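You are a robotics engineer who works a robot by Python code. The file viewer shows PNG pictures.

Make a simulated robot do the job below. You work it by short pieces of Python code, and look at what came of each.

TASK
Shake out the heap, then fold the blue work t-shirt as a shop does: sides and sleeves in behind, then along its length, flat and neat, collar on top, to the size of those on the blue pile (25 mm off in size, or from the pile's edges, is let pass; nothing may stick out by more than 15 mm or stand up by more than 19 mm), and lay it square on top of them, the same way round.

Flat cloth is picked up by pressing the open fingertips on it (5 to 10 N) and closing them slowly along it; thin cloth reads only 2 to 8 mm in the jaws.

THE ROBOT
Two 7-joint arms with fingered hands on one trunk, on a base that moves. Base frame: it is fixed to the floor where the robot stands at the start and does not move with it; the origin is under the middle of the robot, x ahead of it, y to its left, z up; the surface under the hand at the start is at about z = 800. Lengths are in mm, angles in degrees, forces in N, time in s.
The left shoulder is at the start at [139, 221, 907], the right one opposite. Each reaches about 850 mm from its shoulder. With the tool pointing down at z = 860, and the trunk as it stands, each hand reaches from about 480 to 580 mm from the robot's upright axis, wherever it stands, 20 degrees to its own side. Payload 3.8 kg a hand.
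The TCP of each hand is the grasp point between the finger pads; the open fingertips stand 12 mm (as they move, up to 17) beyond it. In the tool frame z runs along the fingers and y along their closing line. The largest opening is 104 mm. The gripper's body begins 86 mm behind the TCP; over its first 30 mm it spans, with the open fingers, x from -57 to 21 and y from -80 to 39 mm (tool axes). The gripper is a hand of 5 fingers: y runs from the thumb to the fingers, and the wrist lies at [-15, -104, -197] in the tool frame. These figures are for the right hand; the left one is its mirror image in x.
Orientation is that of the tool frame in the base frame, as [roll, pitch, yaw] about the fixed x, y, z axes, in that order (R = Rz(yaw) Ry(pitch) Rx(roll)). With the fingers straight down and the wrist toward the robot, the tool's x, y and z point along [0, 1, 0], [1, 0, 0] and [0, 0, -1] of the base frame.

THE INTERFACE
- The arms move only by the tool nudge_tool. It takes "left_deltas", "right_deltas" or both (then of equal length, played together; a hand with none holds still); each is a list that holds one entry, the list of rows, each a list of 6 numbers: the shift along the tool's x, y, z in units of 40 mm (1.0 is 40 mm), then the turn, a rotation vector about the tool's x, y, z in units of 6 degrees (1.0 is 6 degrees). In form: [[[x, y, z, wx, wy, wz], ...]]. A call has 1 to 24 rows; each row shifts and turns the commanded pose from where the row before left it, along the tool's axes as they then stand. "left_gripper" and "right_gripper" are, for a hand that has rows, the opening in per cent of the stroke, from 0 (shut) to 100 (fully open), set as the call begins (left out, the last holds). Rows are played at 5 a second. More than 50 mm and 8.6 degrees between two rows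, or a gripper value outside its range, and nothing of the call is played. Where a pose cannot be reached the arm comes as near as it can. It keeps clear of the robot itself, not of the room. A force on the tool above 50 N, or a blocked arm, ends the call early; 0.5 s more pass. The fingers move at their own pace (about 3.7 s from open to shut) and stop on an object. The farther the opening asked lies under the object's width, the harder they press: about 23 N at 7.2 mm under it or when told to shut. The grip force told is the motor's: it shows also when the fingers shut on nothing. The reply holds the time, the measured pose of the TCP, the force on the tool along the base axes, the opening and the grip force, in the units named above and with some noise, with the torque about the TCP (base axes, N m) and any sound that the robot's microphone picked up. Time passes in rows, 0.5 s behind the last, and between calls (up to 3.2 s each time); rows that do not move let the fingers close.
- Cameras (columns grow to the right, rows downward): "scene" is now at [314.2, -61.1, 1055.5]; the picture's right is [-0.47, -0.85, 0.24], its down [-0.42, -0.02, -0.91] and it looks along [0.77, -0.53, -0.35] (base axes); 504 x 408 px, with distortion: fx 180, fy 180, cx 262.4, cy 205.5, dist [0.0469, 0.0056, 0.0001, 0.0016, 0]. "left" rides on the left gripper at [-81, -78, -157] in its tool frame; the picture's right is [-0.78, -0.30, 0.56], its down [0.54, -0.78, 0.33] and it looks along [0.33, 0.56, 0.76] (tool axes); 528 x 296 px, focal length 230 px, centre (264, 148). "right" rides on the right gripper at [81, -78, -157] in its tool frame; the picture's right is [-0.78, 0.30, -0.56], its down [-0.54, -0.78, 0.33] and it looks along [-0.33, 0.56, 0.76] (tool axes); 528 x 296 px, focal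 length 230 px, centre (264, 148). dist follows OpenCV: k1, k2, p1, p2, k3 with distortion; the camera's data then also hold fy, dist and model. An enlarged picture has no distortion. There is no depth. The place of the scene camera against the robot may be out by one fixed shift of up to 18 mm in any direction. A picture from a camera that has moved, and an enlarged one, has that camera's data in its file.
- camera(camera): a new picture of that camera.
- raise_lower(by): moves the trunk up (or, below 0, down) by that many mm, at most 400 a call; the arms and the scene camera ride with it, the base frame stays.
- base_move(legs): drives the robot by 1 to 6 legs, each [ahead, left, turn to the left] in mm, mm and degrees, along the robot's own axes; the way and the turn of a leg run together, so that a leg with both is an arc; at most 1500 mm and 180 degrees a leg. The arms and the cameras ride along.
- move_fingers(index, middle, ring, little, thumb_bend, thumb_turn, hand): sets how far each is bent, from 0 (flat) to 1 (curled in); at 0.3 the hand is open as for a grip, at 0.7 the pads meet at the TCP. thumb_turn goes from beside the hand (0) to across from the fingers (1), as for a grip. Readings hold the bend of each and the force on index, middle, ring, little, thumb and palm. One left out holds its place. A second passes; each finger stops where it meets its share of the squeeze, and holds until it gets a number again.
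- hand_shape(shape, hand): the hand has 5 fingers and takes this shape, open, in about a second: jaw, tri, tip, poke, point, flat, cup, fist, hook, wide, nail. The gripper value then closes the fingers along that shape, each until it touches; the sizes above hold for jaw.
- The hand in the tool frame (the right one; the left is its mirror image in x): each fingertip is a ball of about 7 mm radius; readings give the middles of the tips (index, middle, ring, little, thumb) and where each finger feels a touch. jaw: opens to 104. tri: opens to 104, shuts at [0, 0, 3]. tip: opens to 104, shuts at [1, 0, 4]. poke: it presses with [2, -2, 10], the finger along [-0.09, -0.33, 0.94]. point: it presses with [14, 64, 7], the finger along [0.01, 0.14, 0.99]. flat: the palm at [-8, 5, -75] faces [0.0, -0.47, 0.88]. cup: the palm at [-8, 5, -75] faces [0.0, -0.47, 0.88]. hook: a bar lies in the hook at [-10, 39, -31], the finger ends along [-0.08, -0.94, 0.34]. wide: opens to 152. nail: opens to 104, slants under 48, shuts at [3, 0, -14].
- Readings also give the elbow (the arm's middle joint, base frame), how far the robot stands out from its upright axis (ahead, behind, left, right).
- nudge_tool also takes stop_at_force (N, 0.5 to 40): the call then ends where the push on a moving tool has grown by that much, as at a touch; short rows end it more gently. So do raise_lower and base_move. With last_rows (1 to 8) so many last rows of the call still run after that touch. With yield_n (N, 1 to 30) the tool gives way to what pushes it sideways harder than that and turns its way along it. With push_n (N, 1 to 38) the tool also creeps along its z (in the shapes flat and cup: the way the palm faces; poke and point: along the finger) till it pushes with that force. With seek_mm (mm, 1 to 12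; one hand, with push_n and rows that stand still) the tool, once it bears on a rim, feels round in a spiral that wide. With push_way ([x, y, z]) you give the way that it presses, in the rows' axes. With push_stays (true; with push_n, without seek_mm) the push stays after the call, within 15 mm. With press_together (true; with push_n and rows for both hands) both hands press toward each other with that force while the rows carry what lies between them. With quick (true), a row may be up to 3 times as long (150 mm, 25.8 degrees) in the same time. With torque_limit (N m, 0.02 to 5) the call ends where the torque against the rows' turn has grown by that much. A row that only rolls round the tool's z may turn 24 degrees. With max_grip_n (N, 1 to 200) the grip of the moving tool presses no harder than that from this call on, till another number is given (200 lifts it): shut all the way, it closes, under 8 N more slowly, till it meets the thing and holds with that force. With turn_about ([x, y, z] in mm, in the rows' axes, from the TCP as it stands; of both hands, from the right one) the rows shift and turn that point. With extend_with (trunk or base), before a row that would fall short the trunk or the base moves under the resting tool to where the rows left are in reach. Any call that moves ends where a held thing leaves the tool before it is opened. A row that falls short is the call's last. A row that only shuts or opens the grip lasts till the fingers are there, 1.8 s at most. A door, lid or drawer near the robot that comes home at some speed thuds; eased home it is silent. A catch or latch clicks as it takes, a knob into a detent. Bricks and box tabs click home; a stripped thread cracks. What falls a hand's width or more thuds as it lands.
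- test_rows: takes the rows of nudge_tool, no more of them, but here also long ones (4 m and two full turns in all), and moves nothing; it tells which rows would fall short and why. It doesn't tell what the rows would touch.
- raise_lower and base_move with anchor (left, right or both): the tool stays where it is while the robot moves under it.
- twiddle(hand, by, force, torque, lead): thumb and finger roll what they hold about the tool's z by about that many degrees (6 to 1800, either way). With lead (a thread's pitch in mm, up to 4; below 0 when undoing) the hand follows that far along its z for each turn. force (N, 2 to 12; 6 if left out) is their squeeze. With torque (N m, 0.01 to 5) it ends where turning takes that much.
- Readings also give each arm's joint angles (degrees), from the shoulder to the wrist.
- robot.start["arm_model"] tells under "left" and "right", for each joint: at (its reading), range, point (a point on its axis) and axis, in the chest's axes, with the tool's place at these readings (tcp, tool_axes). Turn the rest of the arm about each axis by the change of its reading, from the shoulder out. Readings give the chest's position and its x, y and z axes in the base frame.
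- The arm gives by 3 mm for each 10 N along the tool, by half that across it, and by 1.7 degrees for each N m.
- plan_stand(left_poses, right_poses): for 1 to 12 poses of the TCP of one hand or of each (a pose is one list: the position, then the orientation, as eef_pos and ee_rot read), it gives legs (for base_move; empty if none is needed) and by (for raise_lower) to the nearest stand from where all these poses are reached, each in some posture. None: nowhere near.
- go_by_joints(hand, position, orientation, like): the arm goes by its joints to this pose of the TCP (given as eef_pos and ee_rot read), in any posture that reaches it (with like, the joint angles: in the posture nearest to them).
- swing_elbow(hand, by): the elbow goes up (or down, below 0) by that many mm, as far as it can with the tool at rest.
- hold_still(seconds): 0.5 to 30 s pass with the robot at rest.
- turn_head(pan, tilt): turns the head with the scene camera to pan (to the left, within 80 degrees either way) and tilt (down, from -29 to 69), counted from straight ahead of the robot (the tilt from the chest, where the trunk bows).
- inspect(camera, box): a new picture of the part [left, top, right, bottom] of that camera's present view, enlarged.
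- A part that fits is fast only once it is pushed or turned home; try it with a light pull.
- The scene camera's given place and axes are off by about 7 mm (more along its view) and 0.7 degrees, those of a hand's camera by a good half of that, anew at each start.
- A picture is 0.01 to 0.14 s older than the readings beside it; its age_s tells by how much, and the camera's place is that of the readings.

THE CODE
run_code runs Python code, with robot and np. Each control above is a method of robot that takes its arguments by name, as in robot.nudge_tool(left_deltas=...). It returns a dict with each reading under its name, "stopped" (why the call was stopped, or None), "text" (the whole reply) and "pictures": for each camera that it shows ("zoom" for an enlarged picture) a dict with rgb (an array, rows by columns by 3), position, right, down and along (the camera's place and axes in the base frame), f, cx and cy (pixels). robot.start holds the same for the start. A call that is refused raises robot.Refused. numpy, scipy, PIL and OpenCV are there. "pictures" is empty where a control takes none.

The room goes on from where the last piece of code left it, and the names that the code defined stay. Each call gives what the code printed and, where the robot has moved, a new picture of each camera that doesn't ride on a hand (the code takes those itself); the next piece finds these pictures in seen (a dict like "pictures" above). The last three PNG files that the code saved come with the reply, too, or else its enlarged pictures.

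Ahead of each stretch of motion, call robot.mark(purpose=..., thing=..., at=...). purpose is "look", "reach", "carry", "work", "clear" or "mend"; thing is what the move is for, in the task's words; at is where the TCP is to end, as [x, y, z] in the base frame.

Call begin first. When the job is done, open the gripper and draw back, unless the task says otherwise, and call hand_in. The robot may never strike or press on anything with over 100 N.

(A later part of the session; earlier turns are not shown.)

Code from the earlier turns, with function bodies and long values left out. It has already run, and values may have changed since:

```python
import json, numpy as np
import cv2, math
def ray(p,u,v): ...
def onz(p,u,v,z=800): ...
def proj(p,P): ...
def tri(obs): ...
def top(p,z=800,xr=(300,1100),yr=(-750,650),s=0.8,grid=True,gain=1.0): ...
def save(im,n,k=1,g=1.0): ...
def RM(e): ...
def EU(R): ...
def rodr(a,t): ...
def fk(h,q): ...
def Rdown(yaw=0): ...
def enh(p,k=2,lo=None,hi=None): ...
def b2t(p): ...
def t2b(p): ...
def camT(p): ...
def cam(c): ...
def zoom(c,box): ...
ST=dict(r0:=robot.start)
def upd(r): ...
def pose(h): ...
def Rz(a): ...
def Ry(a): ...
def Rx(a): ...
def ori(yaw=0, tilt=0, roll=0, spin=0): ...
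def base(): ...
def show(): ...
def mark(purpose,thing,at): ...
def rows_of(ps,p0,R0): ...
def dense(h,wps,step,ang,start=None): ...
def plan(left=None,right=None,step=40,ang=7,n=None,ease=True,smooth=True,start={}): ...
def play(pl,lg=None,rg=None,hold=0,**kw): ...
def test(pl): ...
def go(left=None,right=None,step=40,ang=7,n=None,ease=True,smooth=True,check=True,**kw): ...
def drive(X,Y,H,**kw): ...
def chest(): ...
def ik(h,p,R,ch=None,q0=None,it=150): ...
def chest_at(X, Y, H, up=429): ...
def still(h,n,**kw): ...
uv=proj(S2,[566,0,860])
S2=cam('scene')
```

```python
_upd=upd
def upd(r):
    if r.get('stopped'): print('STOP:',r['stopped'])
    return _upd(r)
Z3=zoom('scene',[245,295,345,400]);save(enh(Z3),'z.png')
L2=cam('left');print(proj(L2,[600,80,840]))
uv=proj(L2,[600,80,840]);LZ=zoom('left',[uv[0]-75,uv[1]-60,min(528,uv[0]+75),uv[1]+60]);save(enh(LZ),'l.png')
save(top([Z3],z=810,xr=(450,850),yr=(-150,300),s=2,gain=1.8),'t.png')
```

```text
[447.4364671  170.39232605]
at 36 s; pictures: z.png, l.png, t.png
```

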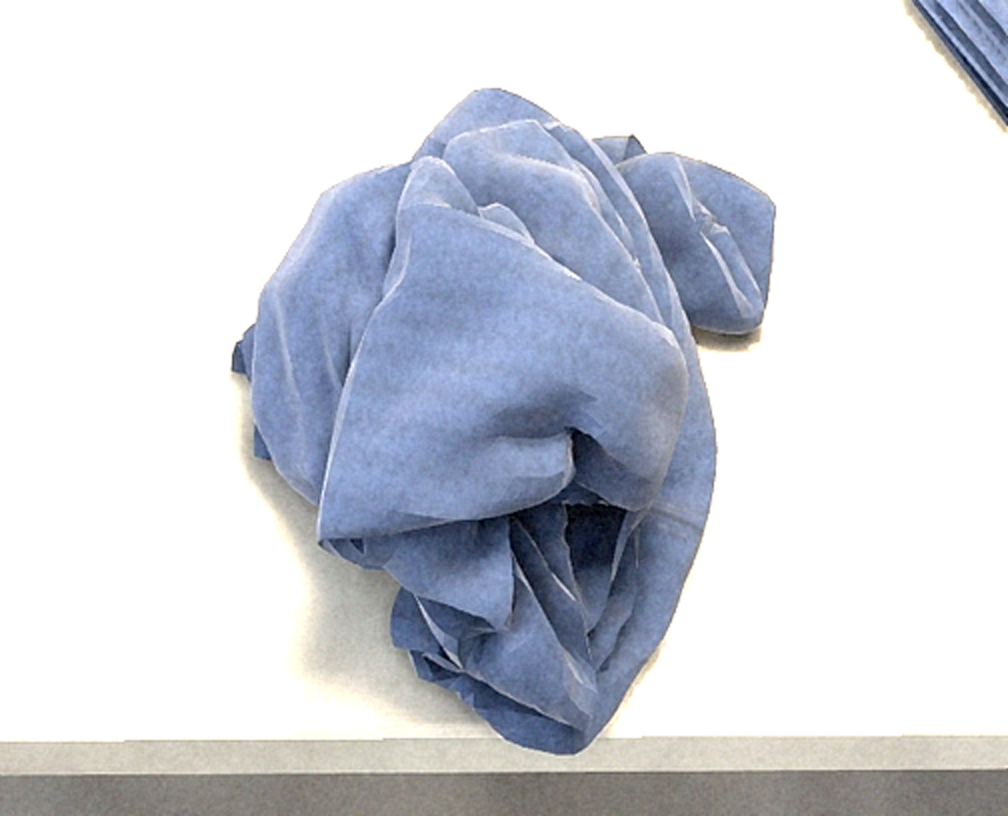

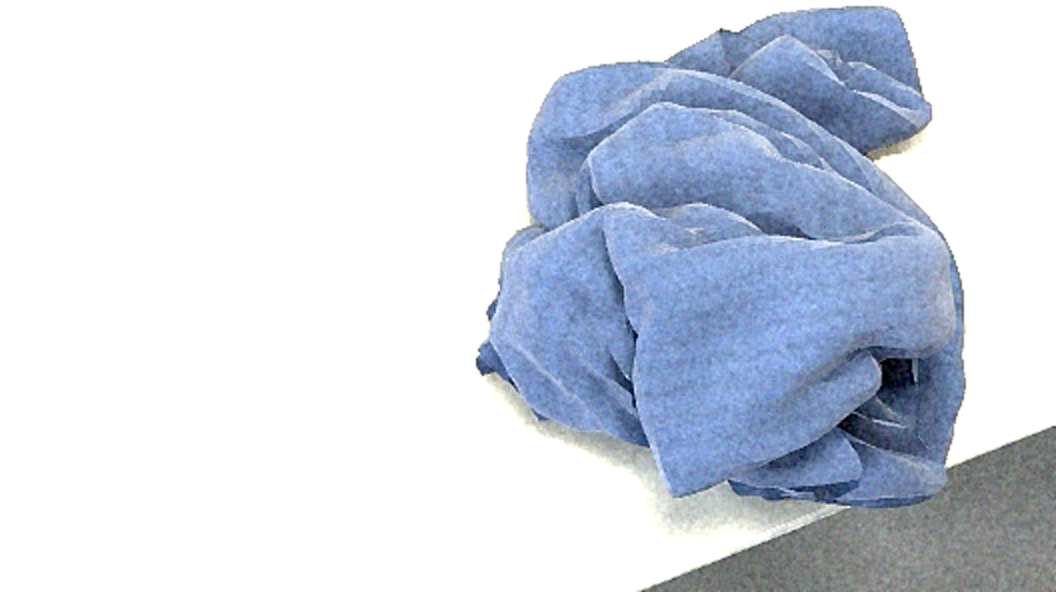

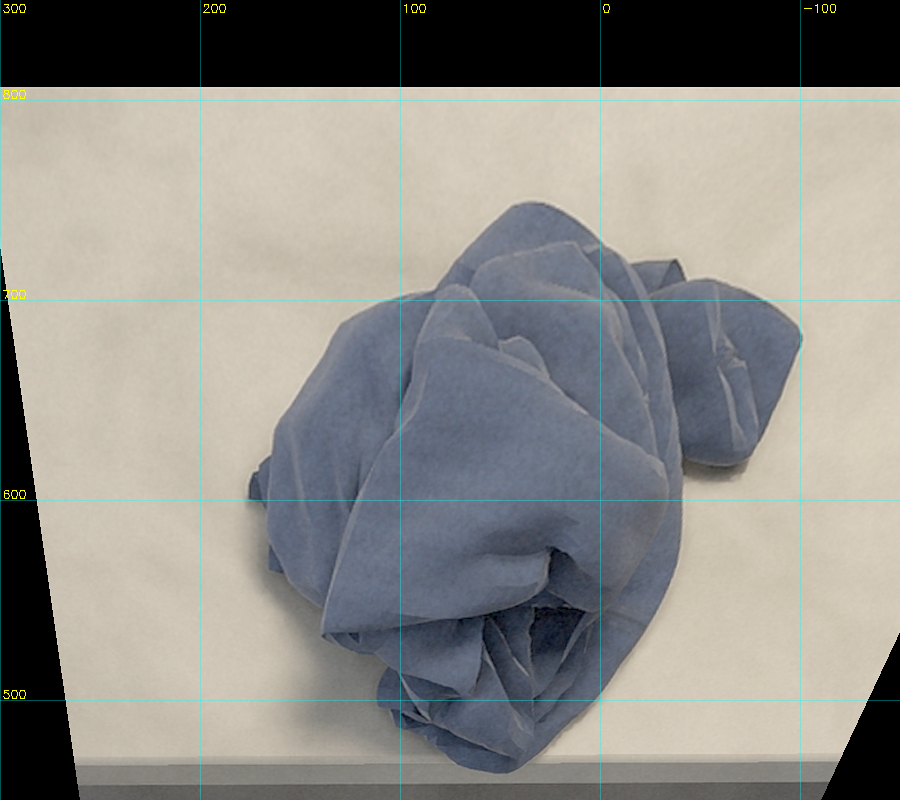

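```python
def T2(pa,a,pb,b,k=2):
    P,e=tri([(pa,a[0]/k,a[1]/k),(pb,b[0]/k,b[1]/k)]);return P.round(),round(e[0],1)
for n,a,b in [('corner',(318,540),(678,495)),('dent',(572,435),(875,352)),('back',(412,205),(630,283)),('nub',(430,158),(620,204)),('lowtip',(510,625),(860,475)),('left',(234,372),(480,372)),('rflap',(775,205),(895,12)),('r2',(760,325),(930,110)),('far',(632,136),(722,30))]:
    print(n,T2(Z3,a,LZ,b))
```

```text
corner (array([508., 139., 859.]), 2.3)
dent (array([527.,  39., 890.]), 1.9)
back (array([595., 100., 927.]), 1.7)
nub (array([636.,  81., 904.]), 4.1)
lowtip (array([487.,  68., 846.]), 1.0)
left (array([617., 173., 783.]), 1.5)
rflap (array([ 687., -108.,  803.]), 3.8)
r2 (array([635., -85., 792.]), 4.9)
far (array([725., -43., 805.]), 4.2)
at 36 s; pictures: none, as the robot has not moved
```

```python
mark('mend','blue work t-shirt',[533,105,866])
upd(robot.raise_lower(by=-150))
Rg=ori(-54,60);G=np.array([533,105,866.])
go(left=[(G-Rg[:,2]*150+[0,0,60],ori(-45,50)),(G-Rg[:,2]*70,Rg)],right=[([540,-60,1350],ori(40,50)),([500,-110,1150],ori(45,55))],lg=88,rg=90);show()
upd(robot.turn_head(pan=-3,tilt=42))
L3=cam('left');im=L3['rgb'].copy()
for P in([508,139,859],[527,39,890],[595,100,927]): cv2.circle(im,tuple(proj(L3,P).round().astype(int)),3,(255,0,0),1)
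save(im,'l.png',2,1.6)
S2=cam('scene');uv=proj(S2,[540,110,860]);save(zoom('scene',[uv[0]-60,uv[1]-50,uv[0]+60,uv[1]+45]),'z.png',2,1.5)
```

```text
t=42.3 stop=None base=[ 28.5 173.8   0.1] trunk=[-303.0, 154.0]
 l p=[498.7 154.  899.8] z=[ 0.51 -0.7  -0.5 ] y=[ 0.29 -0.4   0.87] F=[-0.8 -0.3  0.8] open=91.8 grip=0.0 ff=[0.1, 0.0, 0.0, 0.1, 0.0, 0.0] q=[8, 27, -34, 96, -35, 24, 59]
 r p=[ 499.5 -110.1 1148.2] z=[ 0.58  0.58 -0.57] y=[0.41 0.4  0.82] F=[0.4 0.1 0. ] open=94.5 grip=0.1 ff=[0.0, 0.0, 0.1, 0.0, 0.1, 0.0] q=[15, 17, 33, 116, 91, -77, -44]
at 43 s; pictures: scene, l.png, z.png
```

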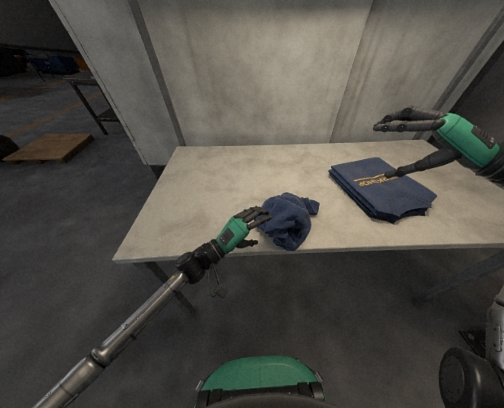

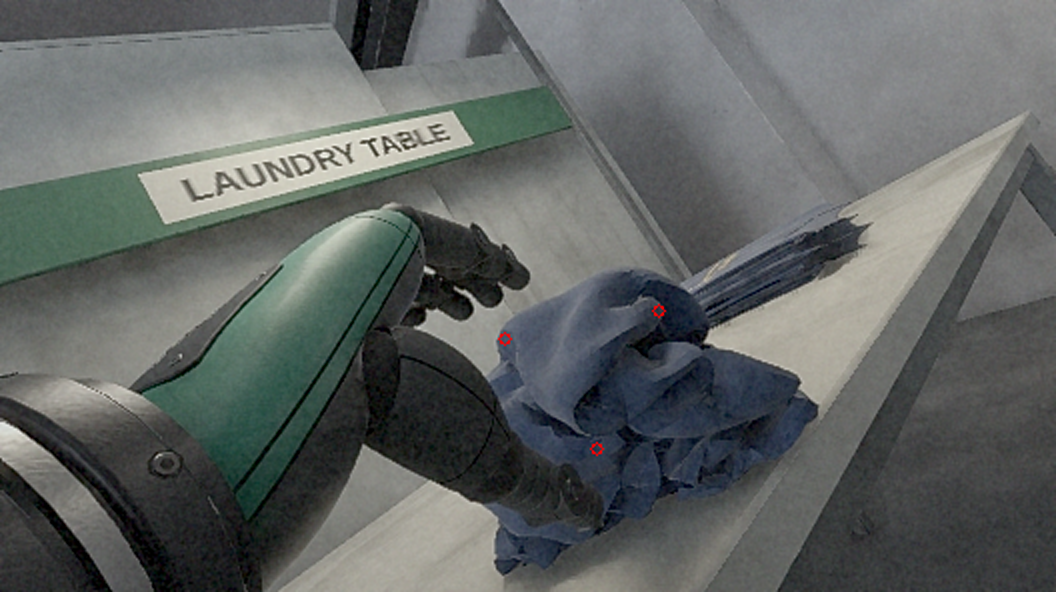

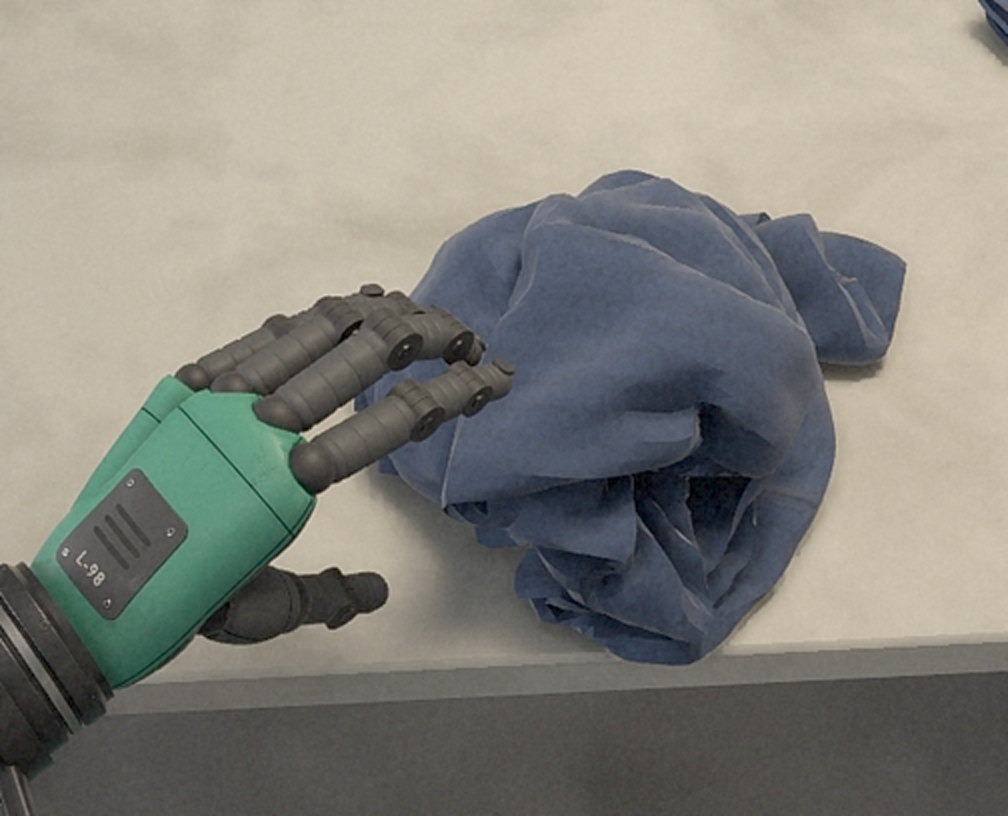

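```python
print(T2(L3,(578,428),Z3,(318,540)))
G=np.array([540,102,868.])
go(left=[(G,Rg)],step=20)
still('left',14,left_gripper=0);show();print(ST['left_fingertips'])
save(cam('left'),'l.png',2,1.6)
S2=cam('scene');uv=proj(S2,[540,110,860]);save(zoom('scene',[uv[0]-60,uv[1]-50,uv[0]+60,uv[1]+45]),'z.png',2,1.5)
```

```text
(array([502., 143., 872.]), 1.5)
t=51.4 stop=None base=[ 28.5 173.8   0.1] trunk=[-303.0, 154.0]
 l p=[539.6 101.8 868.2] z=[ 0.51 -0.7  -0.5 ] y=[ 0.3  -0.4   0.87] F=[-0.8 -0.6  0.6] open=0.0 grip=22.4 ff=[0.1, 0.0, 0.0, 0.0, 0.0, 0.0] q=[17, 15, -37, 79, -36, 27, 55]
 r p=[ 499.5 -110.1 1148.4] z=[ 0.58  0.58 -0.58] y=[0.41 0.4  0.82] F=[0.5 0.2 0.1] open=94.5 grip=0.0 ff=[0.1, 0.0, 0.0, 0.1, 0.0, 0.0] q=[15, 18, 33, 116, 91, -77, -44]

[[-7.1, 5.2, 5.3], [9.3, 4.5, 4.6], [27.8, 2.4, 0.9], [42.7, 0.9, -11.8], [-0.8, -12.5, 3.6]]
at 51 s; pictures: scene, l.png, z.png
```

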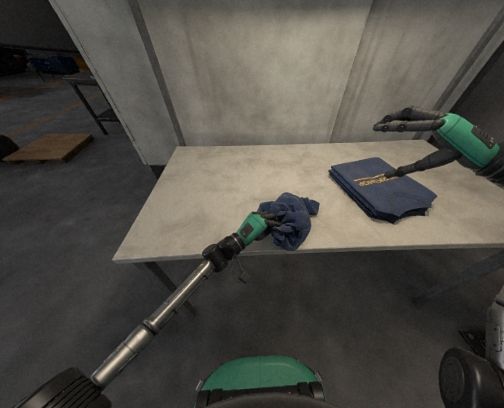

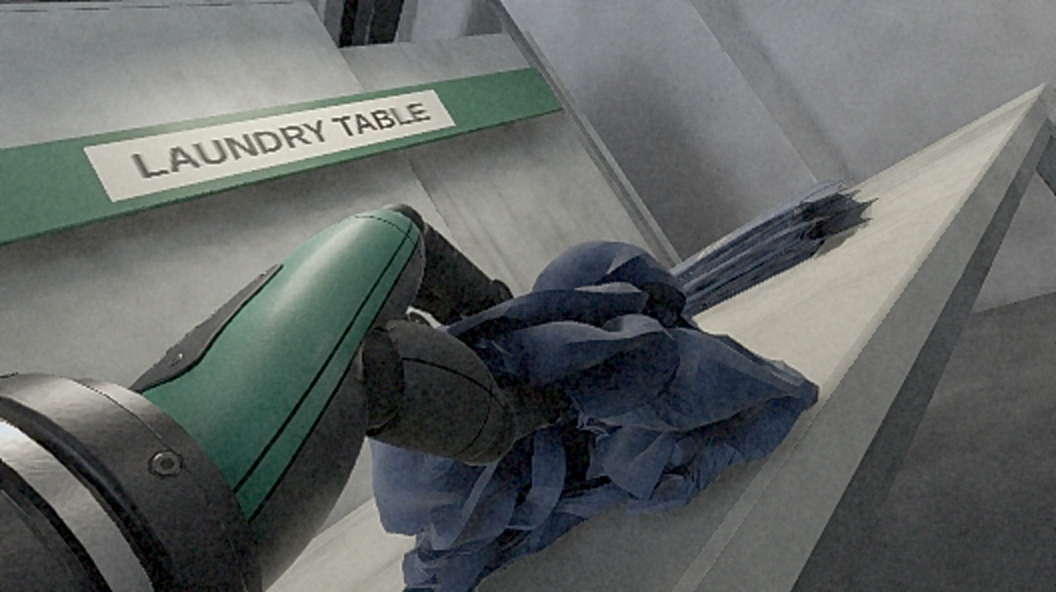

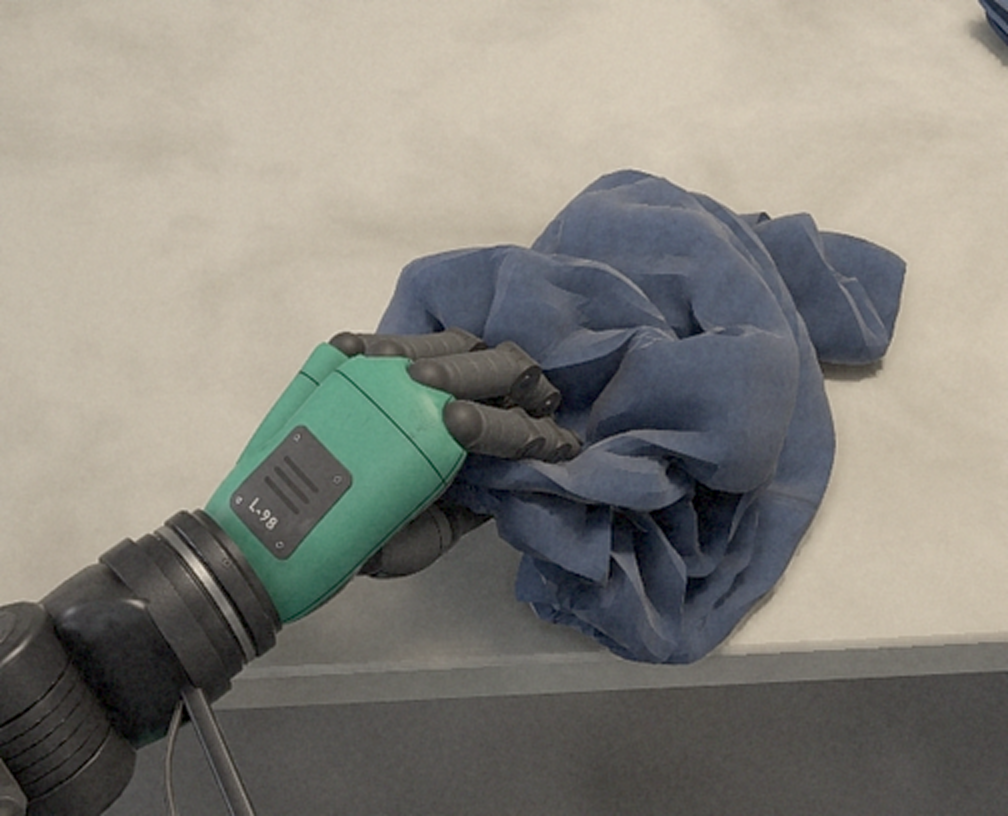

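```python
mark('carry','blue work t-shirt',[640,200,1500])
r=go(left=[([570,130,1050],ori(-50,55)),([640,200,1500],ori(-40,45))],step=32);show();print(ST['left_fingertips'])
upd(robot.turn_head(pan=0,tilt=22))
S2=cam('scene');save(S2,'s.png',2,1.5)
```

```text
t=56.4 stop=None base=[ 28.5 173.8   0.1] trunk=[-303.0, 154.0]
 l p=[ 638.7  199.9 1499.5] z=[ 0.54 -0.46 -0.7 ] y=[ 0.54 -0.46  0.71] F=[-0.3 -0.4 -0.8] open=0.0 grip=23.4 ff=[0.0, 0.1, 0.0, 0.1, 0.0, 0.0] q=[162, 16, -147, 68, 20, 25, 135]
 r p=[ 499.7 -109.9 1148.3] z=[ 0.58  0.58 -0.58] y=[0.41 0.4  0.82] F=[ 0.1  0.3 -0.2] open=94.5 grip=0.0 ff=[0.1, 0.0, 0.0, 0.0, 0.0, 0.0] q=[15, 18, 33, 116, 91, -77, -44]

[[-6.6, 3.8, 4.8], [10.8, 4.1, 4.2], [27.8, 2.4, 0.9], [42.7, 0.9, -11.8], [-0.8, -12.5, 3.6]]
at 58 s; pictures: scene, s.png
```

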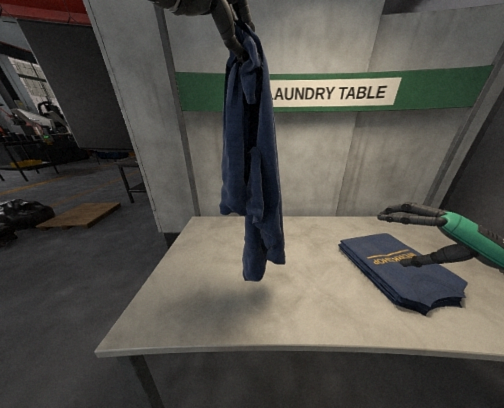

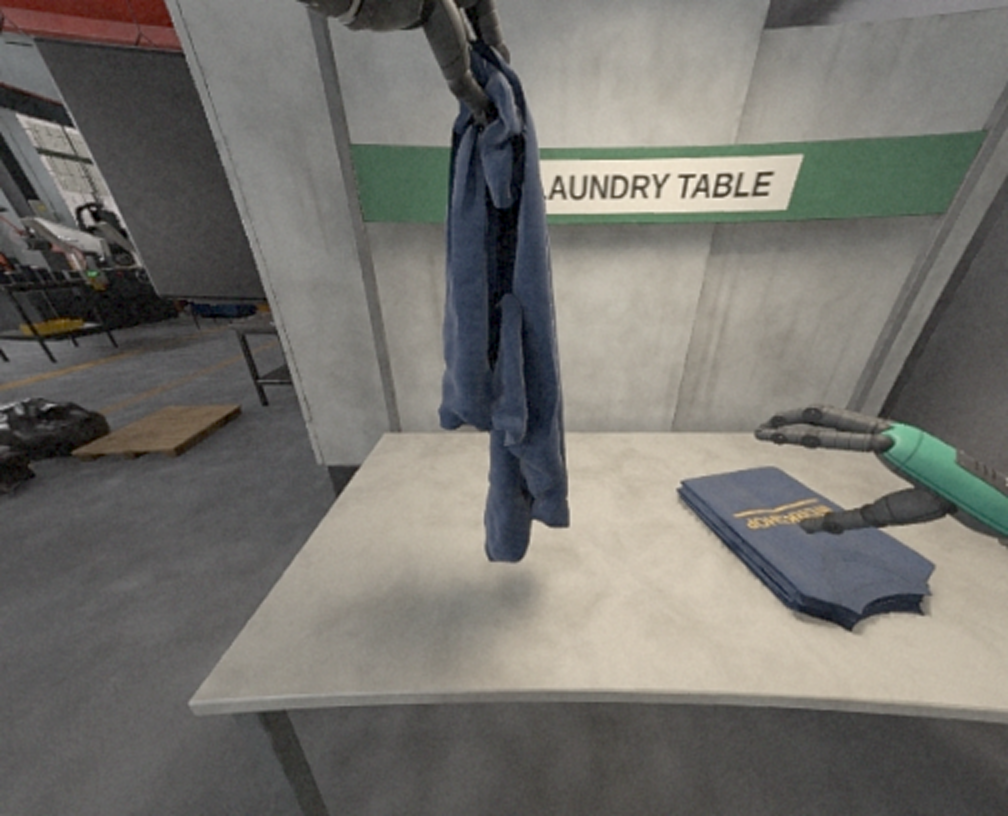

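```python
Za=zoom('scene',[190,150,330,290]);save(enh(Za),'z.png')
Zb=zoom('scene',[180,10,330,160]);save(enh(Zb),'z2.png')
R3=cam('right');save(R3,'r.png',2,1.6);print(ST['left_elbow'])
```

```text
[326.0, 375.0, 1482.8]
at 58 s; pictures: z.png, z2.png, r.png
```

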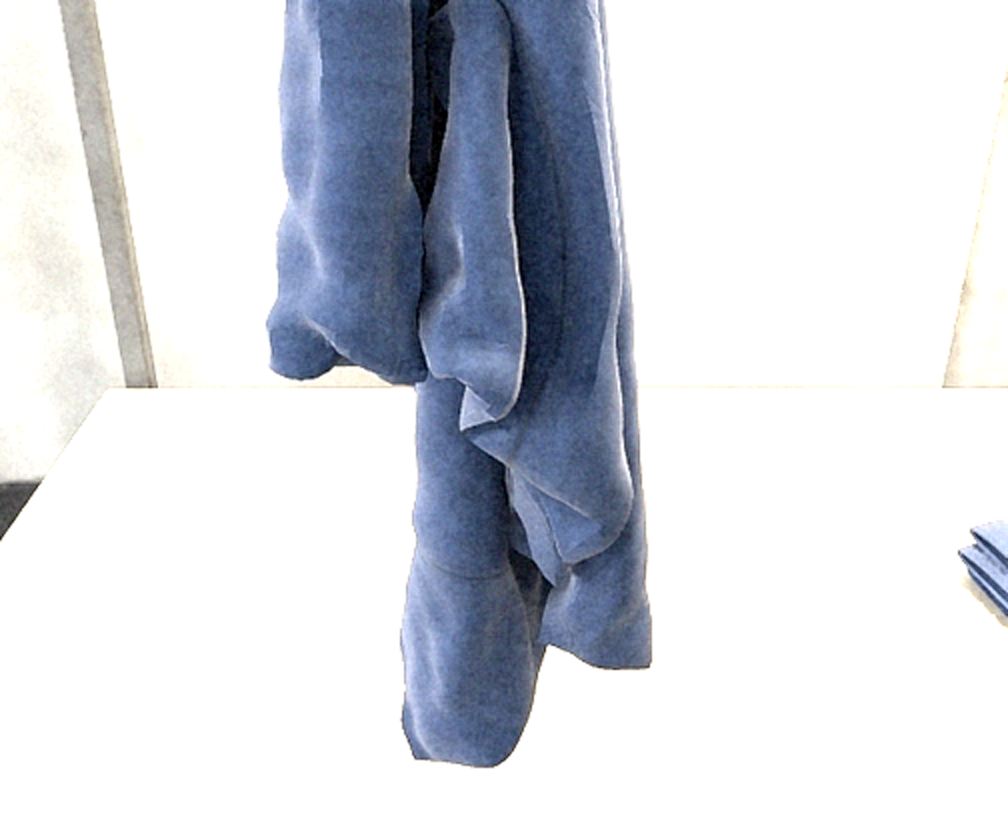

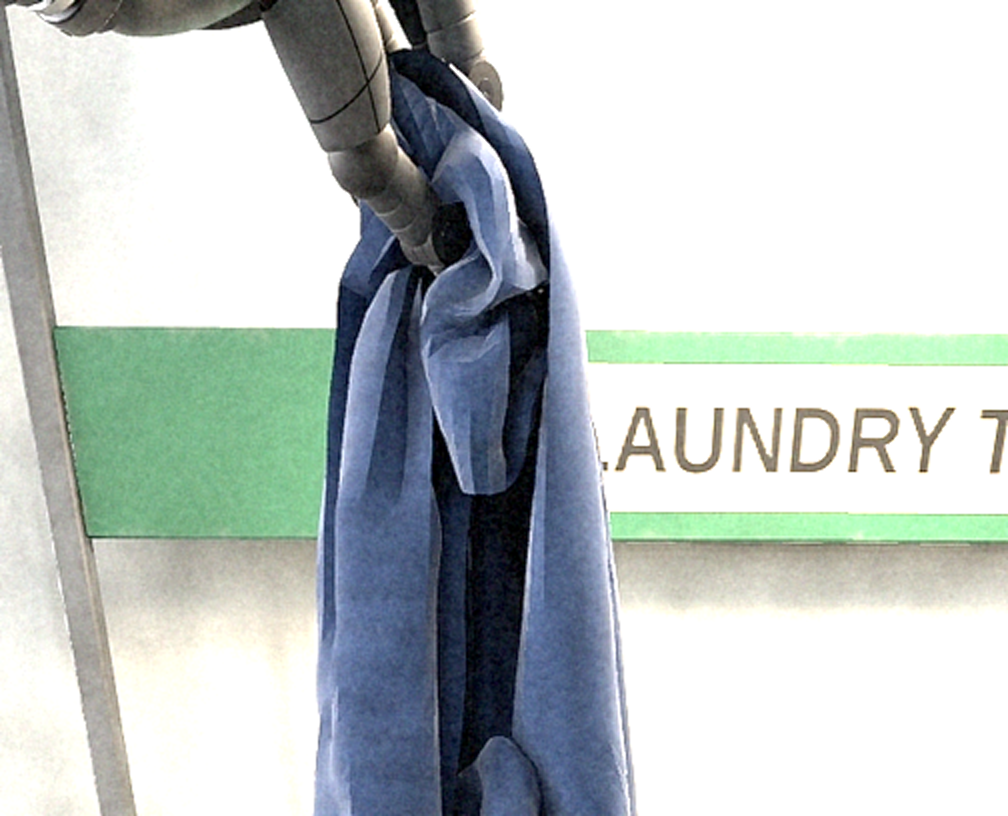

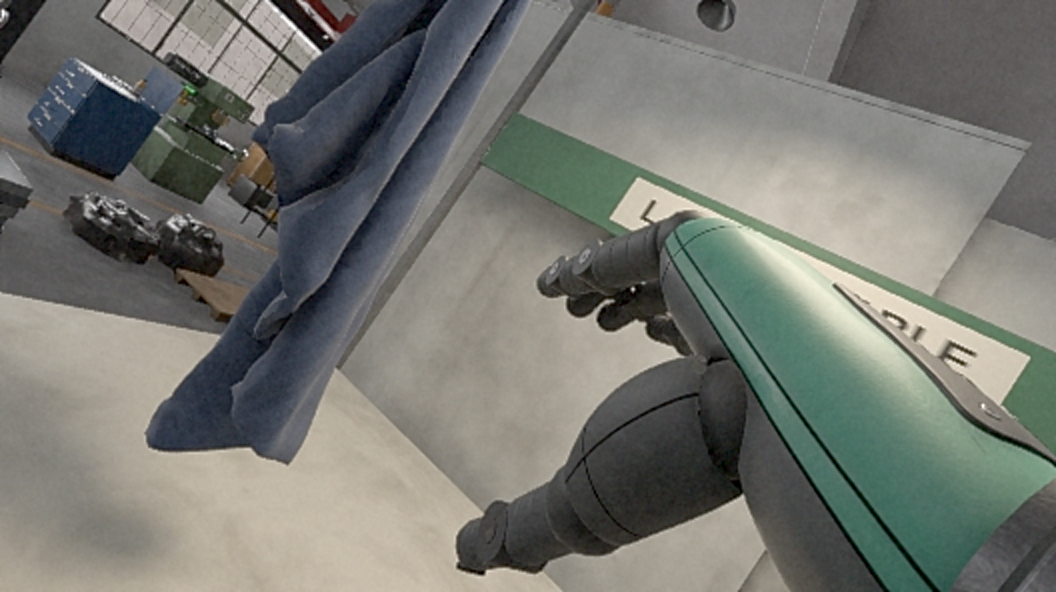

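```python
Za=zoom('scene',[225,200,305,286]);save(enh(Za),'z.png')
RZ=zoom('right',[50,90,230,245]);save(enh(RZ),'r.png')
RZ2=zoom('right',[90,0,290,130]);save(enh(RZ2),'r2.png')
```

```text
at 58 s; pictures: z.png, r.png, r2.png
```

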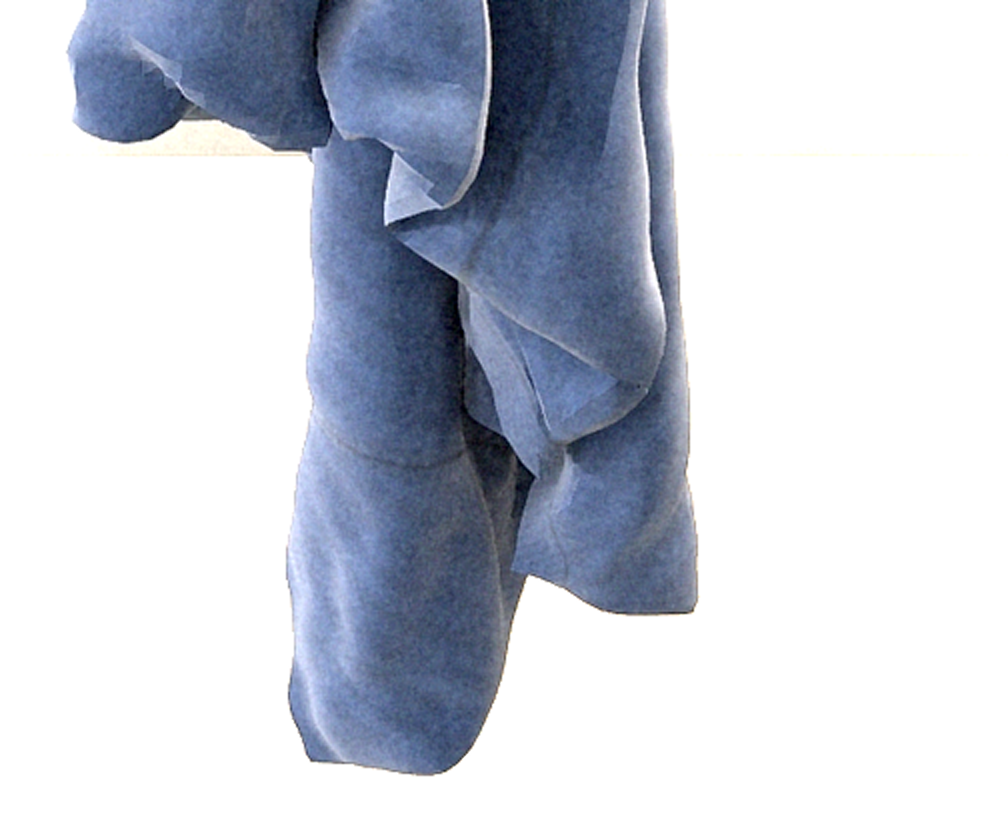

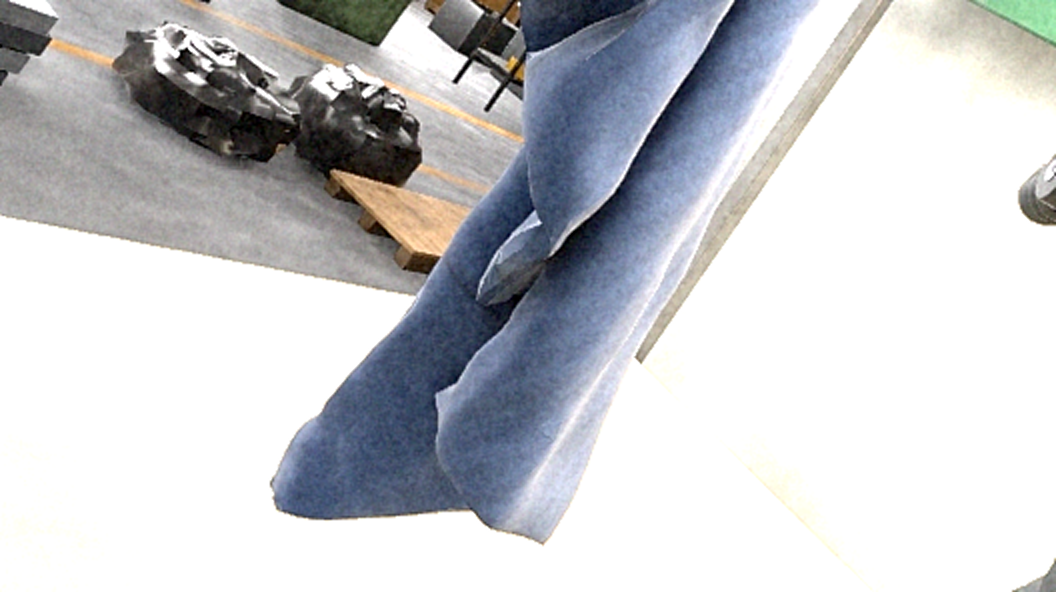

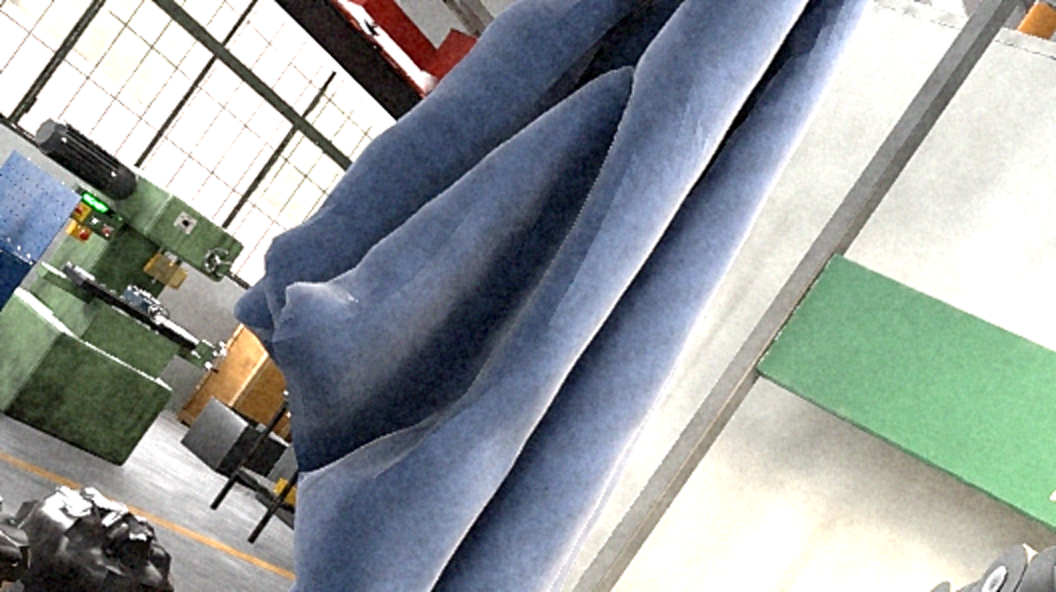

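```python
for n,a,b in [('collartip',(515,570),(437,395)),('lobe corner',(695,610),(545,543)),('lobe mid',(620,612),(490,520)),('sleeve end',(440,773),(290,512)),('sleeve end2',(310,760),(272,485)),('seam2',(470,280),(528,55)),('c2',(540,475),(478,300)),('l2',(650,390),(560,245))]:
    print(n,T2(Za,a,RZ,b))
```

```text
collartip (array([623., 160., 968.]), 2.7)
lobe corner (array([656.,  92., 929.]), 5.8)
lobe mid (array([653., 120., 924.]), 0.3)
sleeve end (array([614., 186., 882.]), 2.6)
sleeve end2 (array([637., 236., 861.]), 4.1)
seam2 (array([ 570.,  174., 1125.]), 2.1)
c2 (array([ 606.,  153., 1023.]), 2.8)
l2 (array([ 594.,  121., 1068.]), 0.1)
at 58 s; pictures: none, as the robot has not moved
```

```python
def frame(z,y):
    z=np.array(z,float);z/=np.linalg.norm(z);y=np.array(y,float);y-=z*(y@z);y/=np.linalg.norm(y);return np.array([np.cross(y,z),y,z]).T
Rg=frame([0.15,1,0.12],[1,0,0]);G=np.array([660,132,950.])
print(ik('right',G,Rg)[:3])
mark('reach','shoulder of the blue work t-shirt',G)
go(right=[([600,-40,1040],frame([0.4,1,-0.25],[1,-0.3,0.6])),(G-Rg[:,2]*100,Rg)],rg=95);show()
R4=cam('right');save(R4,'r.png',2,1.6)
Za=zoom('scene',[225,200,345,296]);save(enh(Za),'z.png')
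```

```text
(array([ 28.23995685,   1.24642295,  -2.65061945,  59.92402291, 105.09292409, -43.84454192,  -8.28259865]), 9.237055564881302e-14, 1.0418219841262944e-14)
t=61.6 stop=None base=[ 28.5 173.8   0.1] trunk=[-303.0, 154.0]
 l p=[ 638.9  199.3 1500.1] z=[ 0.54 -0.46 -0.7 ] y=[ 0.54 -0.46  0.71] F=[-0.2 -0.6 -0.9] open=0.0 grip=23.4 ff=[0.0, 0.1, 0.1, 0.1, 0.0, 0.1] q=[162, 16, -147, 68, 20, 24, 135]
 r p=[646.3  33.3 938.4] z=[0.15 0.98 0.11] y=[ 0.99 -0.15 -0.01] F=[ 0.  -0.1  0. ] open=98.3 grip=0.0 ff=[0.1, 0.1, 0.1, 0.0, 0.0, 0.0] q=[27, 10, 2, 58, 111, -52, -9]
at 62 s; pictures: scene, r.png, z.png
```

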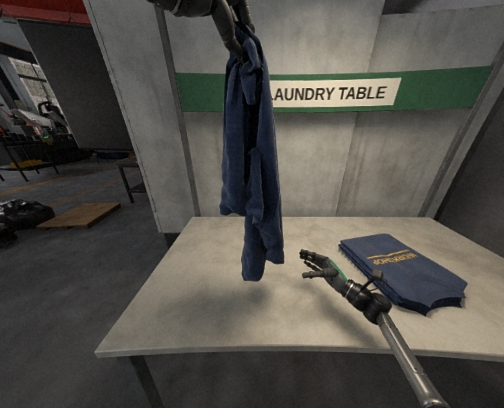

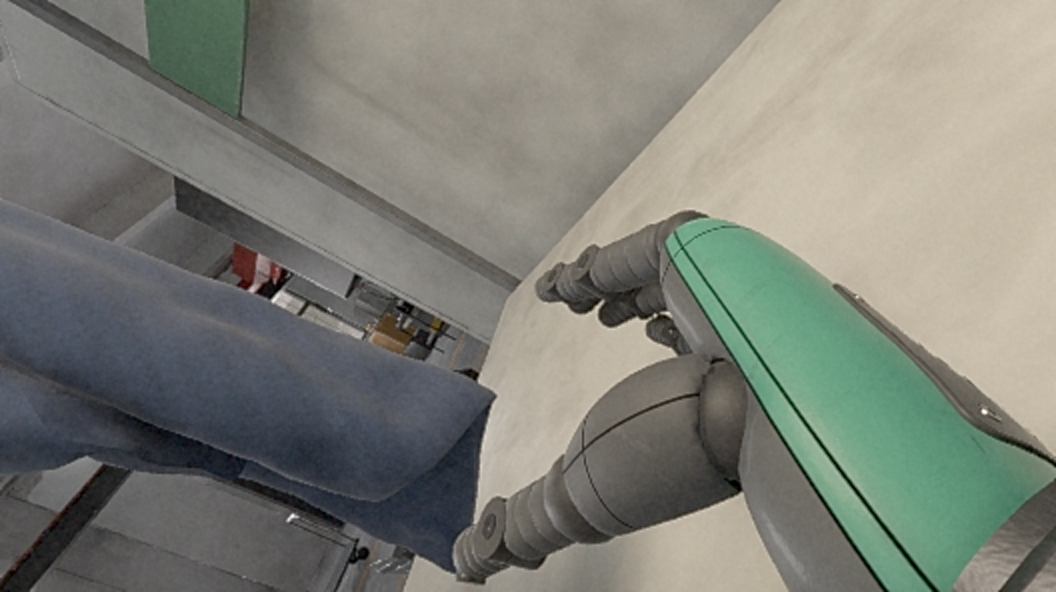

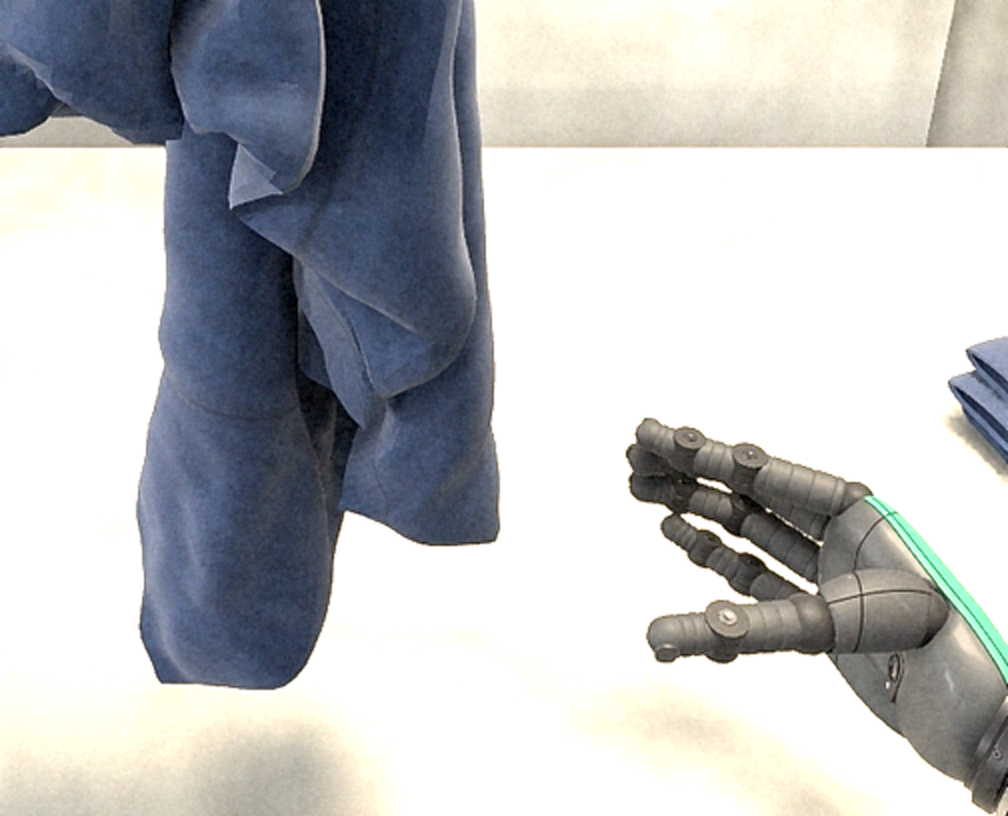

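```python
def tips(h):
    p,R=pose(h);return p+np.array(ST[h+'_fingertips'])@R.T
print(proj(Za,tips('right'))*2, proj(R4,tips('right'))*2)
print(T2(R4,(496,396),RZ,(545,543)),T2(R4,(496,396),Za,(497,541)),T2(RZ,(545,543),Za,(497,541)))
print(T2(R4,(378,500),Za,(343,510)),T2(R4,(378,500),Za,(420,543)),T2(R4,(378,500),RZ,(440,450)))
save(enh(zoom('right',[100,120,280,296])),'r.png')
```

```text
[[642.38300858 438.65920508]
 [634.31068313 462.44550731]
 [638.05569661 491.15151427]
 [666.26684645 532.6948184 ]
 [660.27420001 641.6789729 ]] [[543.10521051 280.26188164]
 [570.39144854 292.72783799]
 [600.84186964 305.22459536]
 [645.39002843 320.28226574]
 [472.21030093 526.19176791]]
(array([672., 100., 925.]), 0.1) (array([666.,  95., 924.]), 4.9) (array([662.,  95., 927.]), 4.6)
(array([623., 162., 960.]), 9.8) (array([612., 133., 961.]), 4.4) (array([607., 126., 960.]), 0.7)
at 62 s; pictures: r.png
```

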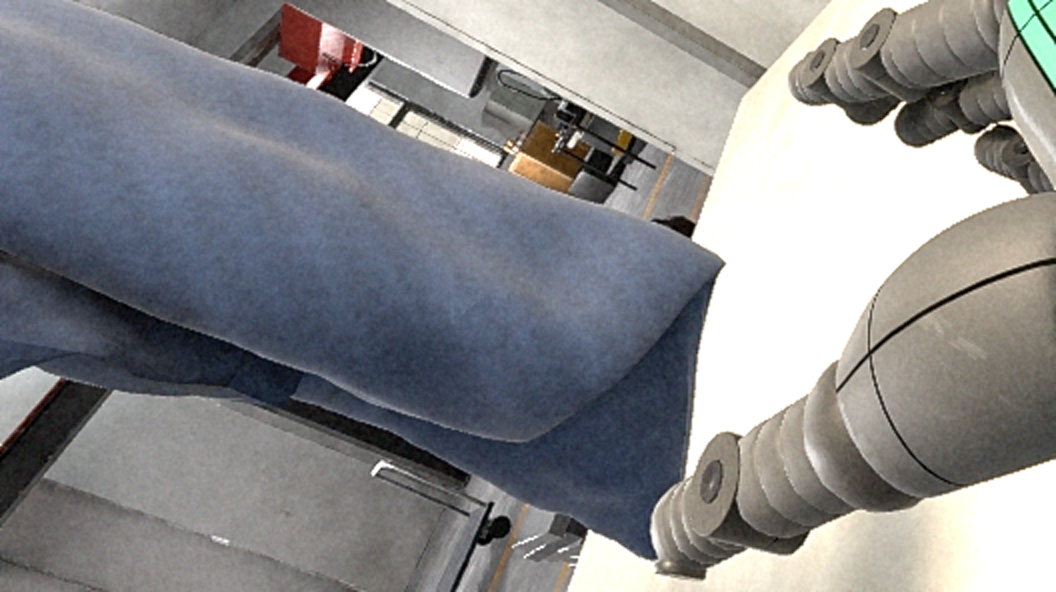

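```python
G=np.array([660,132,957.])
go(right=[(G,Rg)],step=25)
still('right',14,right_gripper=0);show();print(ST['right_fingertips'])
save(cam('right'),'r.png',2,1.6)
Za=zoom('scene',[225,200,345,296]);save(enh(Za),'z.png')
```

```text
t=71.0 stop=None base=[ 28.5 173.8   0.1] trunk=[-303.0, 154.0]
 l p=[ 639.   199.4 1500.1] z=[ 0.54 -0.46 -0.7 ] y=[ 0.54 -0.46  0.71] F=[-0.4 -0.7 -0.7] open=0.0 grip=23.4 ff=[0.0, 0.0, 0.0, 0.0, 0.0, 0.1] q=[162, 16, -147, 68, 20, 24, 135]
 r p=[659.6 131.9 957.2] z=[0.15 0.98 0.12] y=[ 0.99 -0.15 -0.02] F=[ 0.1 -0.1 -0.2] open=11.2 grip=22.7 ff=[0.0, 0.1, 0.1, 0.0, 0.0, 0.1] q=[28, 2, -4, 61, 106, -43, -7]

[[6.1, 37.8, 6.4], [-9.6, -4.8, 0.9], [-26.9, 19.0, 1.1], [-43.0, 21.8, -11.3], [7.3, 23.1, -7.0]]
at 71 s; pictures: scene, r.png, z.png
```

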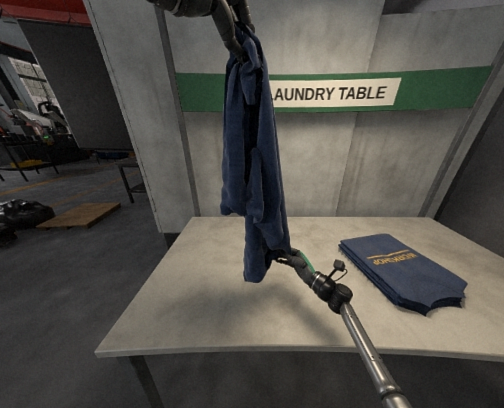

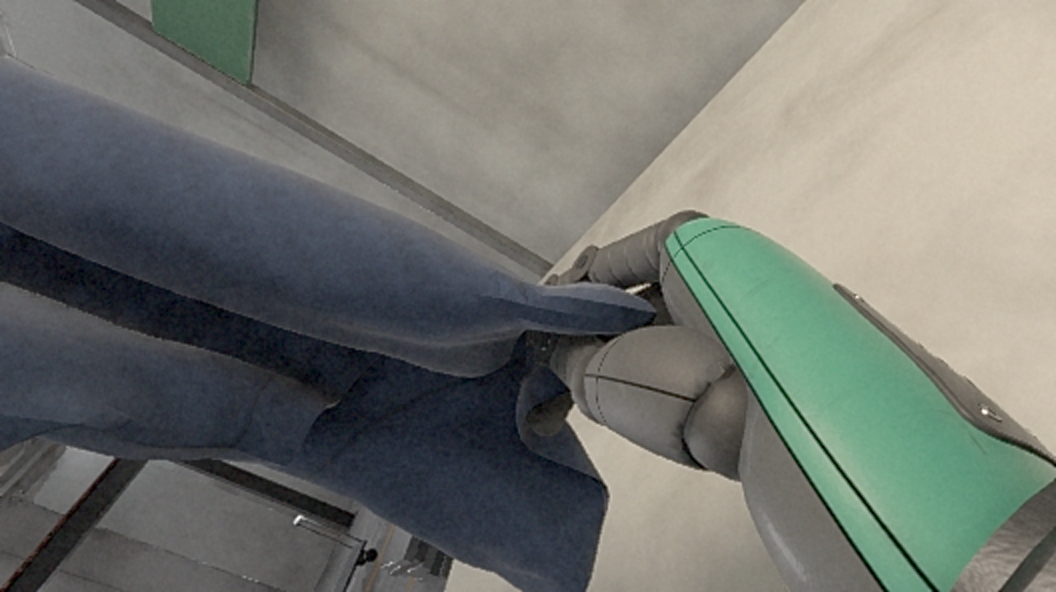

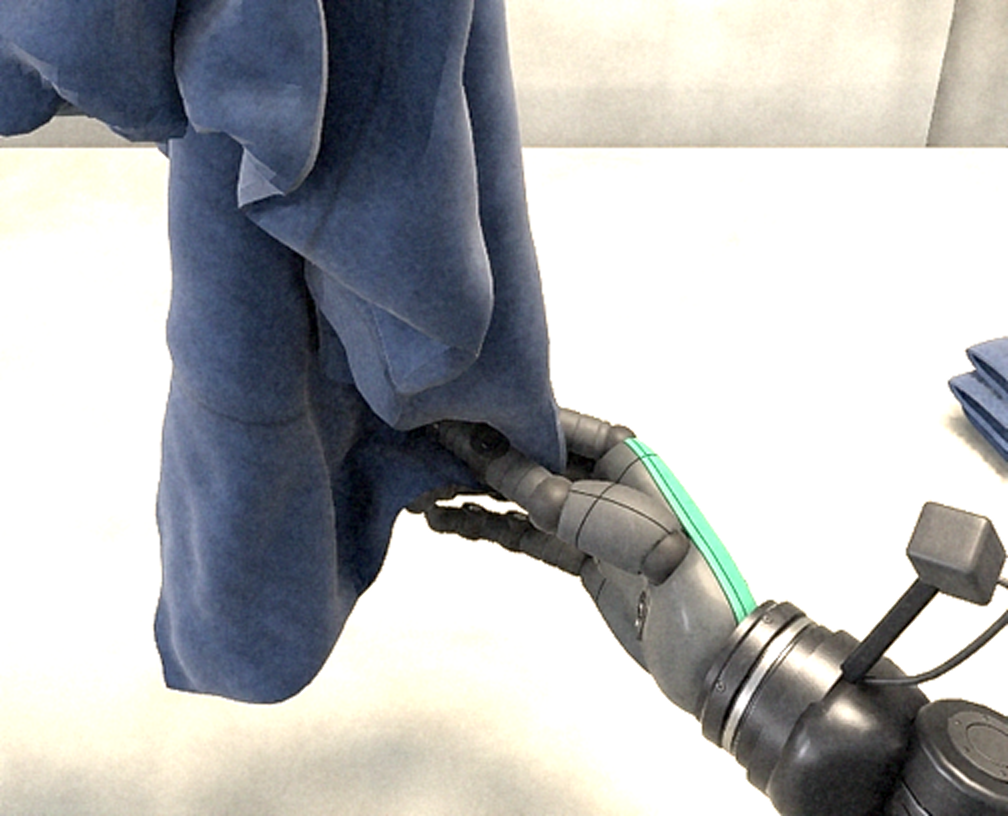

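```python
mark('work','blue work t-shirt (shake out)',[640,60,1520])
pl=plan(right=[([660,40,1080],frame([0.3,1,-0.1],[0.8,-0.1,0.6])),([650,0,1300],ori(55,60,20)),([640,40,1520],ori(35,45))],left=[([640,280,1420],ori(-40,45)),([630,330,1280],ori(-40,40)),([620,300,1180],ori(-40,35))],step=30)
print(test(pl))
r=play(pl);show();print(ST['right_fingertips'],ST['left_elbow'])
S2=cam('scene');save(S2,'s.png',2,1.5)
```

```text
(22, 'every row is in reach')
t=75.8 stop=None base=[ 28.5 173.8   0.1] trunk=[-303.0, 154.0]
 l p=[ 618.   299.9 1179.5] z=[ 0.44 -0.37 -0.82] y=[ 0.63 -0.52  0.57] F=[-0.1 -0.3  0.1] open=0.0 grip=22.4 ff=[0.0, 0.0, 0.1, 0.0, 0.0, 0.1] q=[141, 51, -141, 105, -16, 3, 130]
 r p=[ 640.7   42.2 1520.6] z=[ 0.58  0.41 -0.71] y=[0.58 0.41 0.7 ] F=[ 0.3  0.1 -1.3] open=10.9 grip=23.3 ff=[0.0, 0.0, 0.0, 0.1, 0.0, 0.0] q=[105, 26, -33, 66, 70, -69, -2]

[[6.1, 37.8, 6.4], [-10.4, -5.2, 0.9], [-26.9, 19.0, 1.1], [-42.6, 20.4, -12.0], [7.3, 23.1, -7.0]] [393.1, 510.9, 1359.9]
at 76 s; pictures: scene, s.png
```

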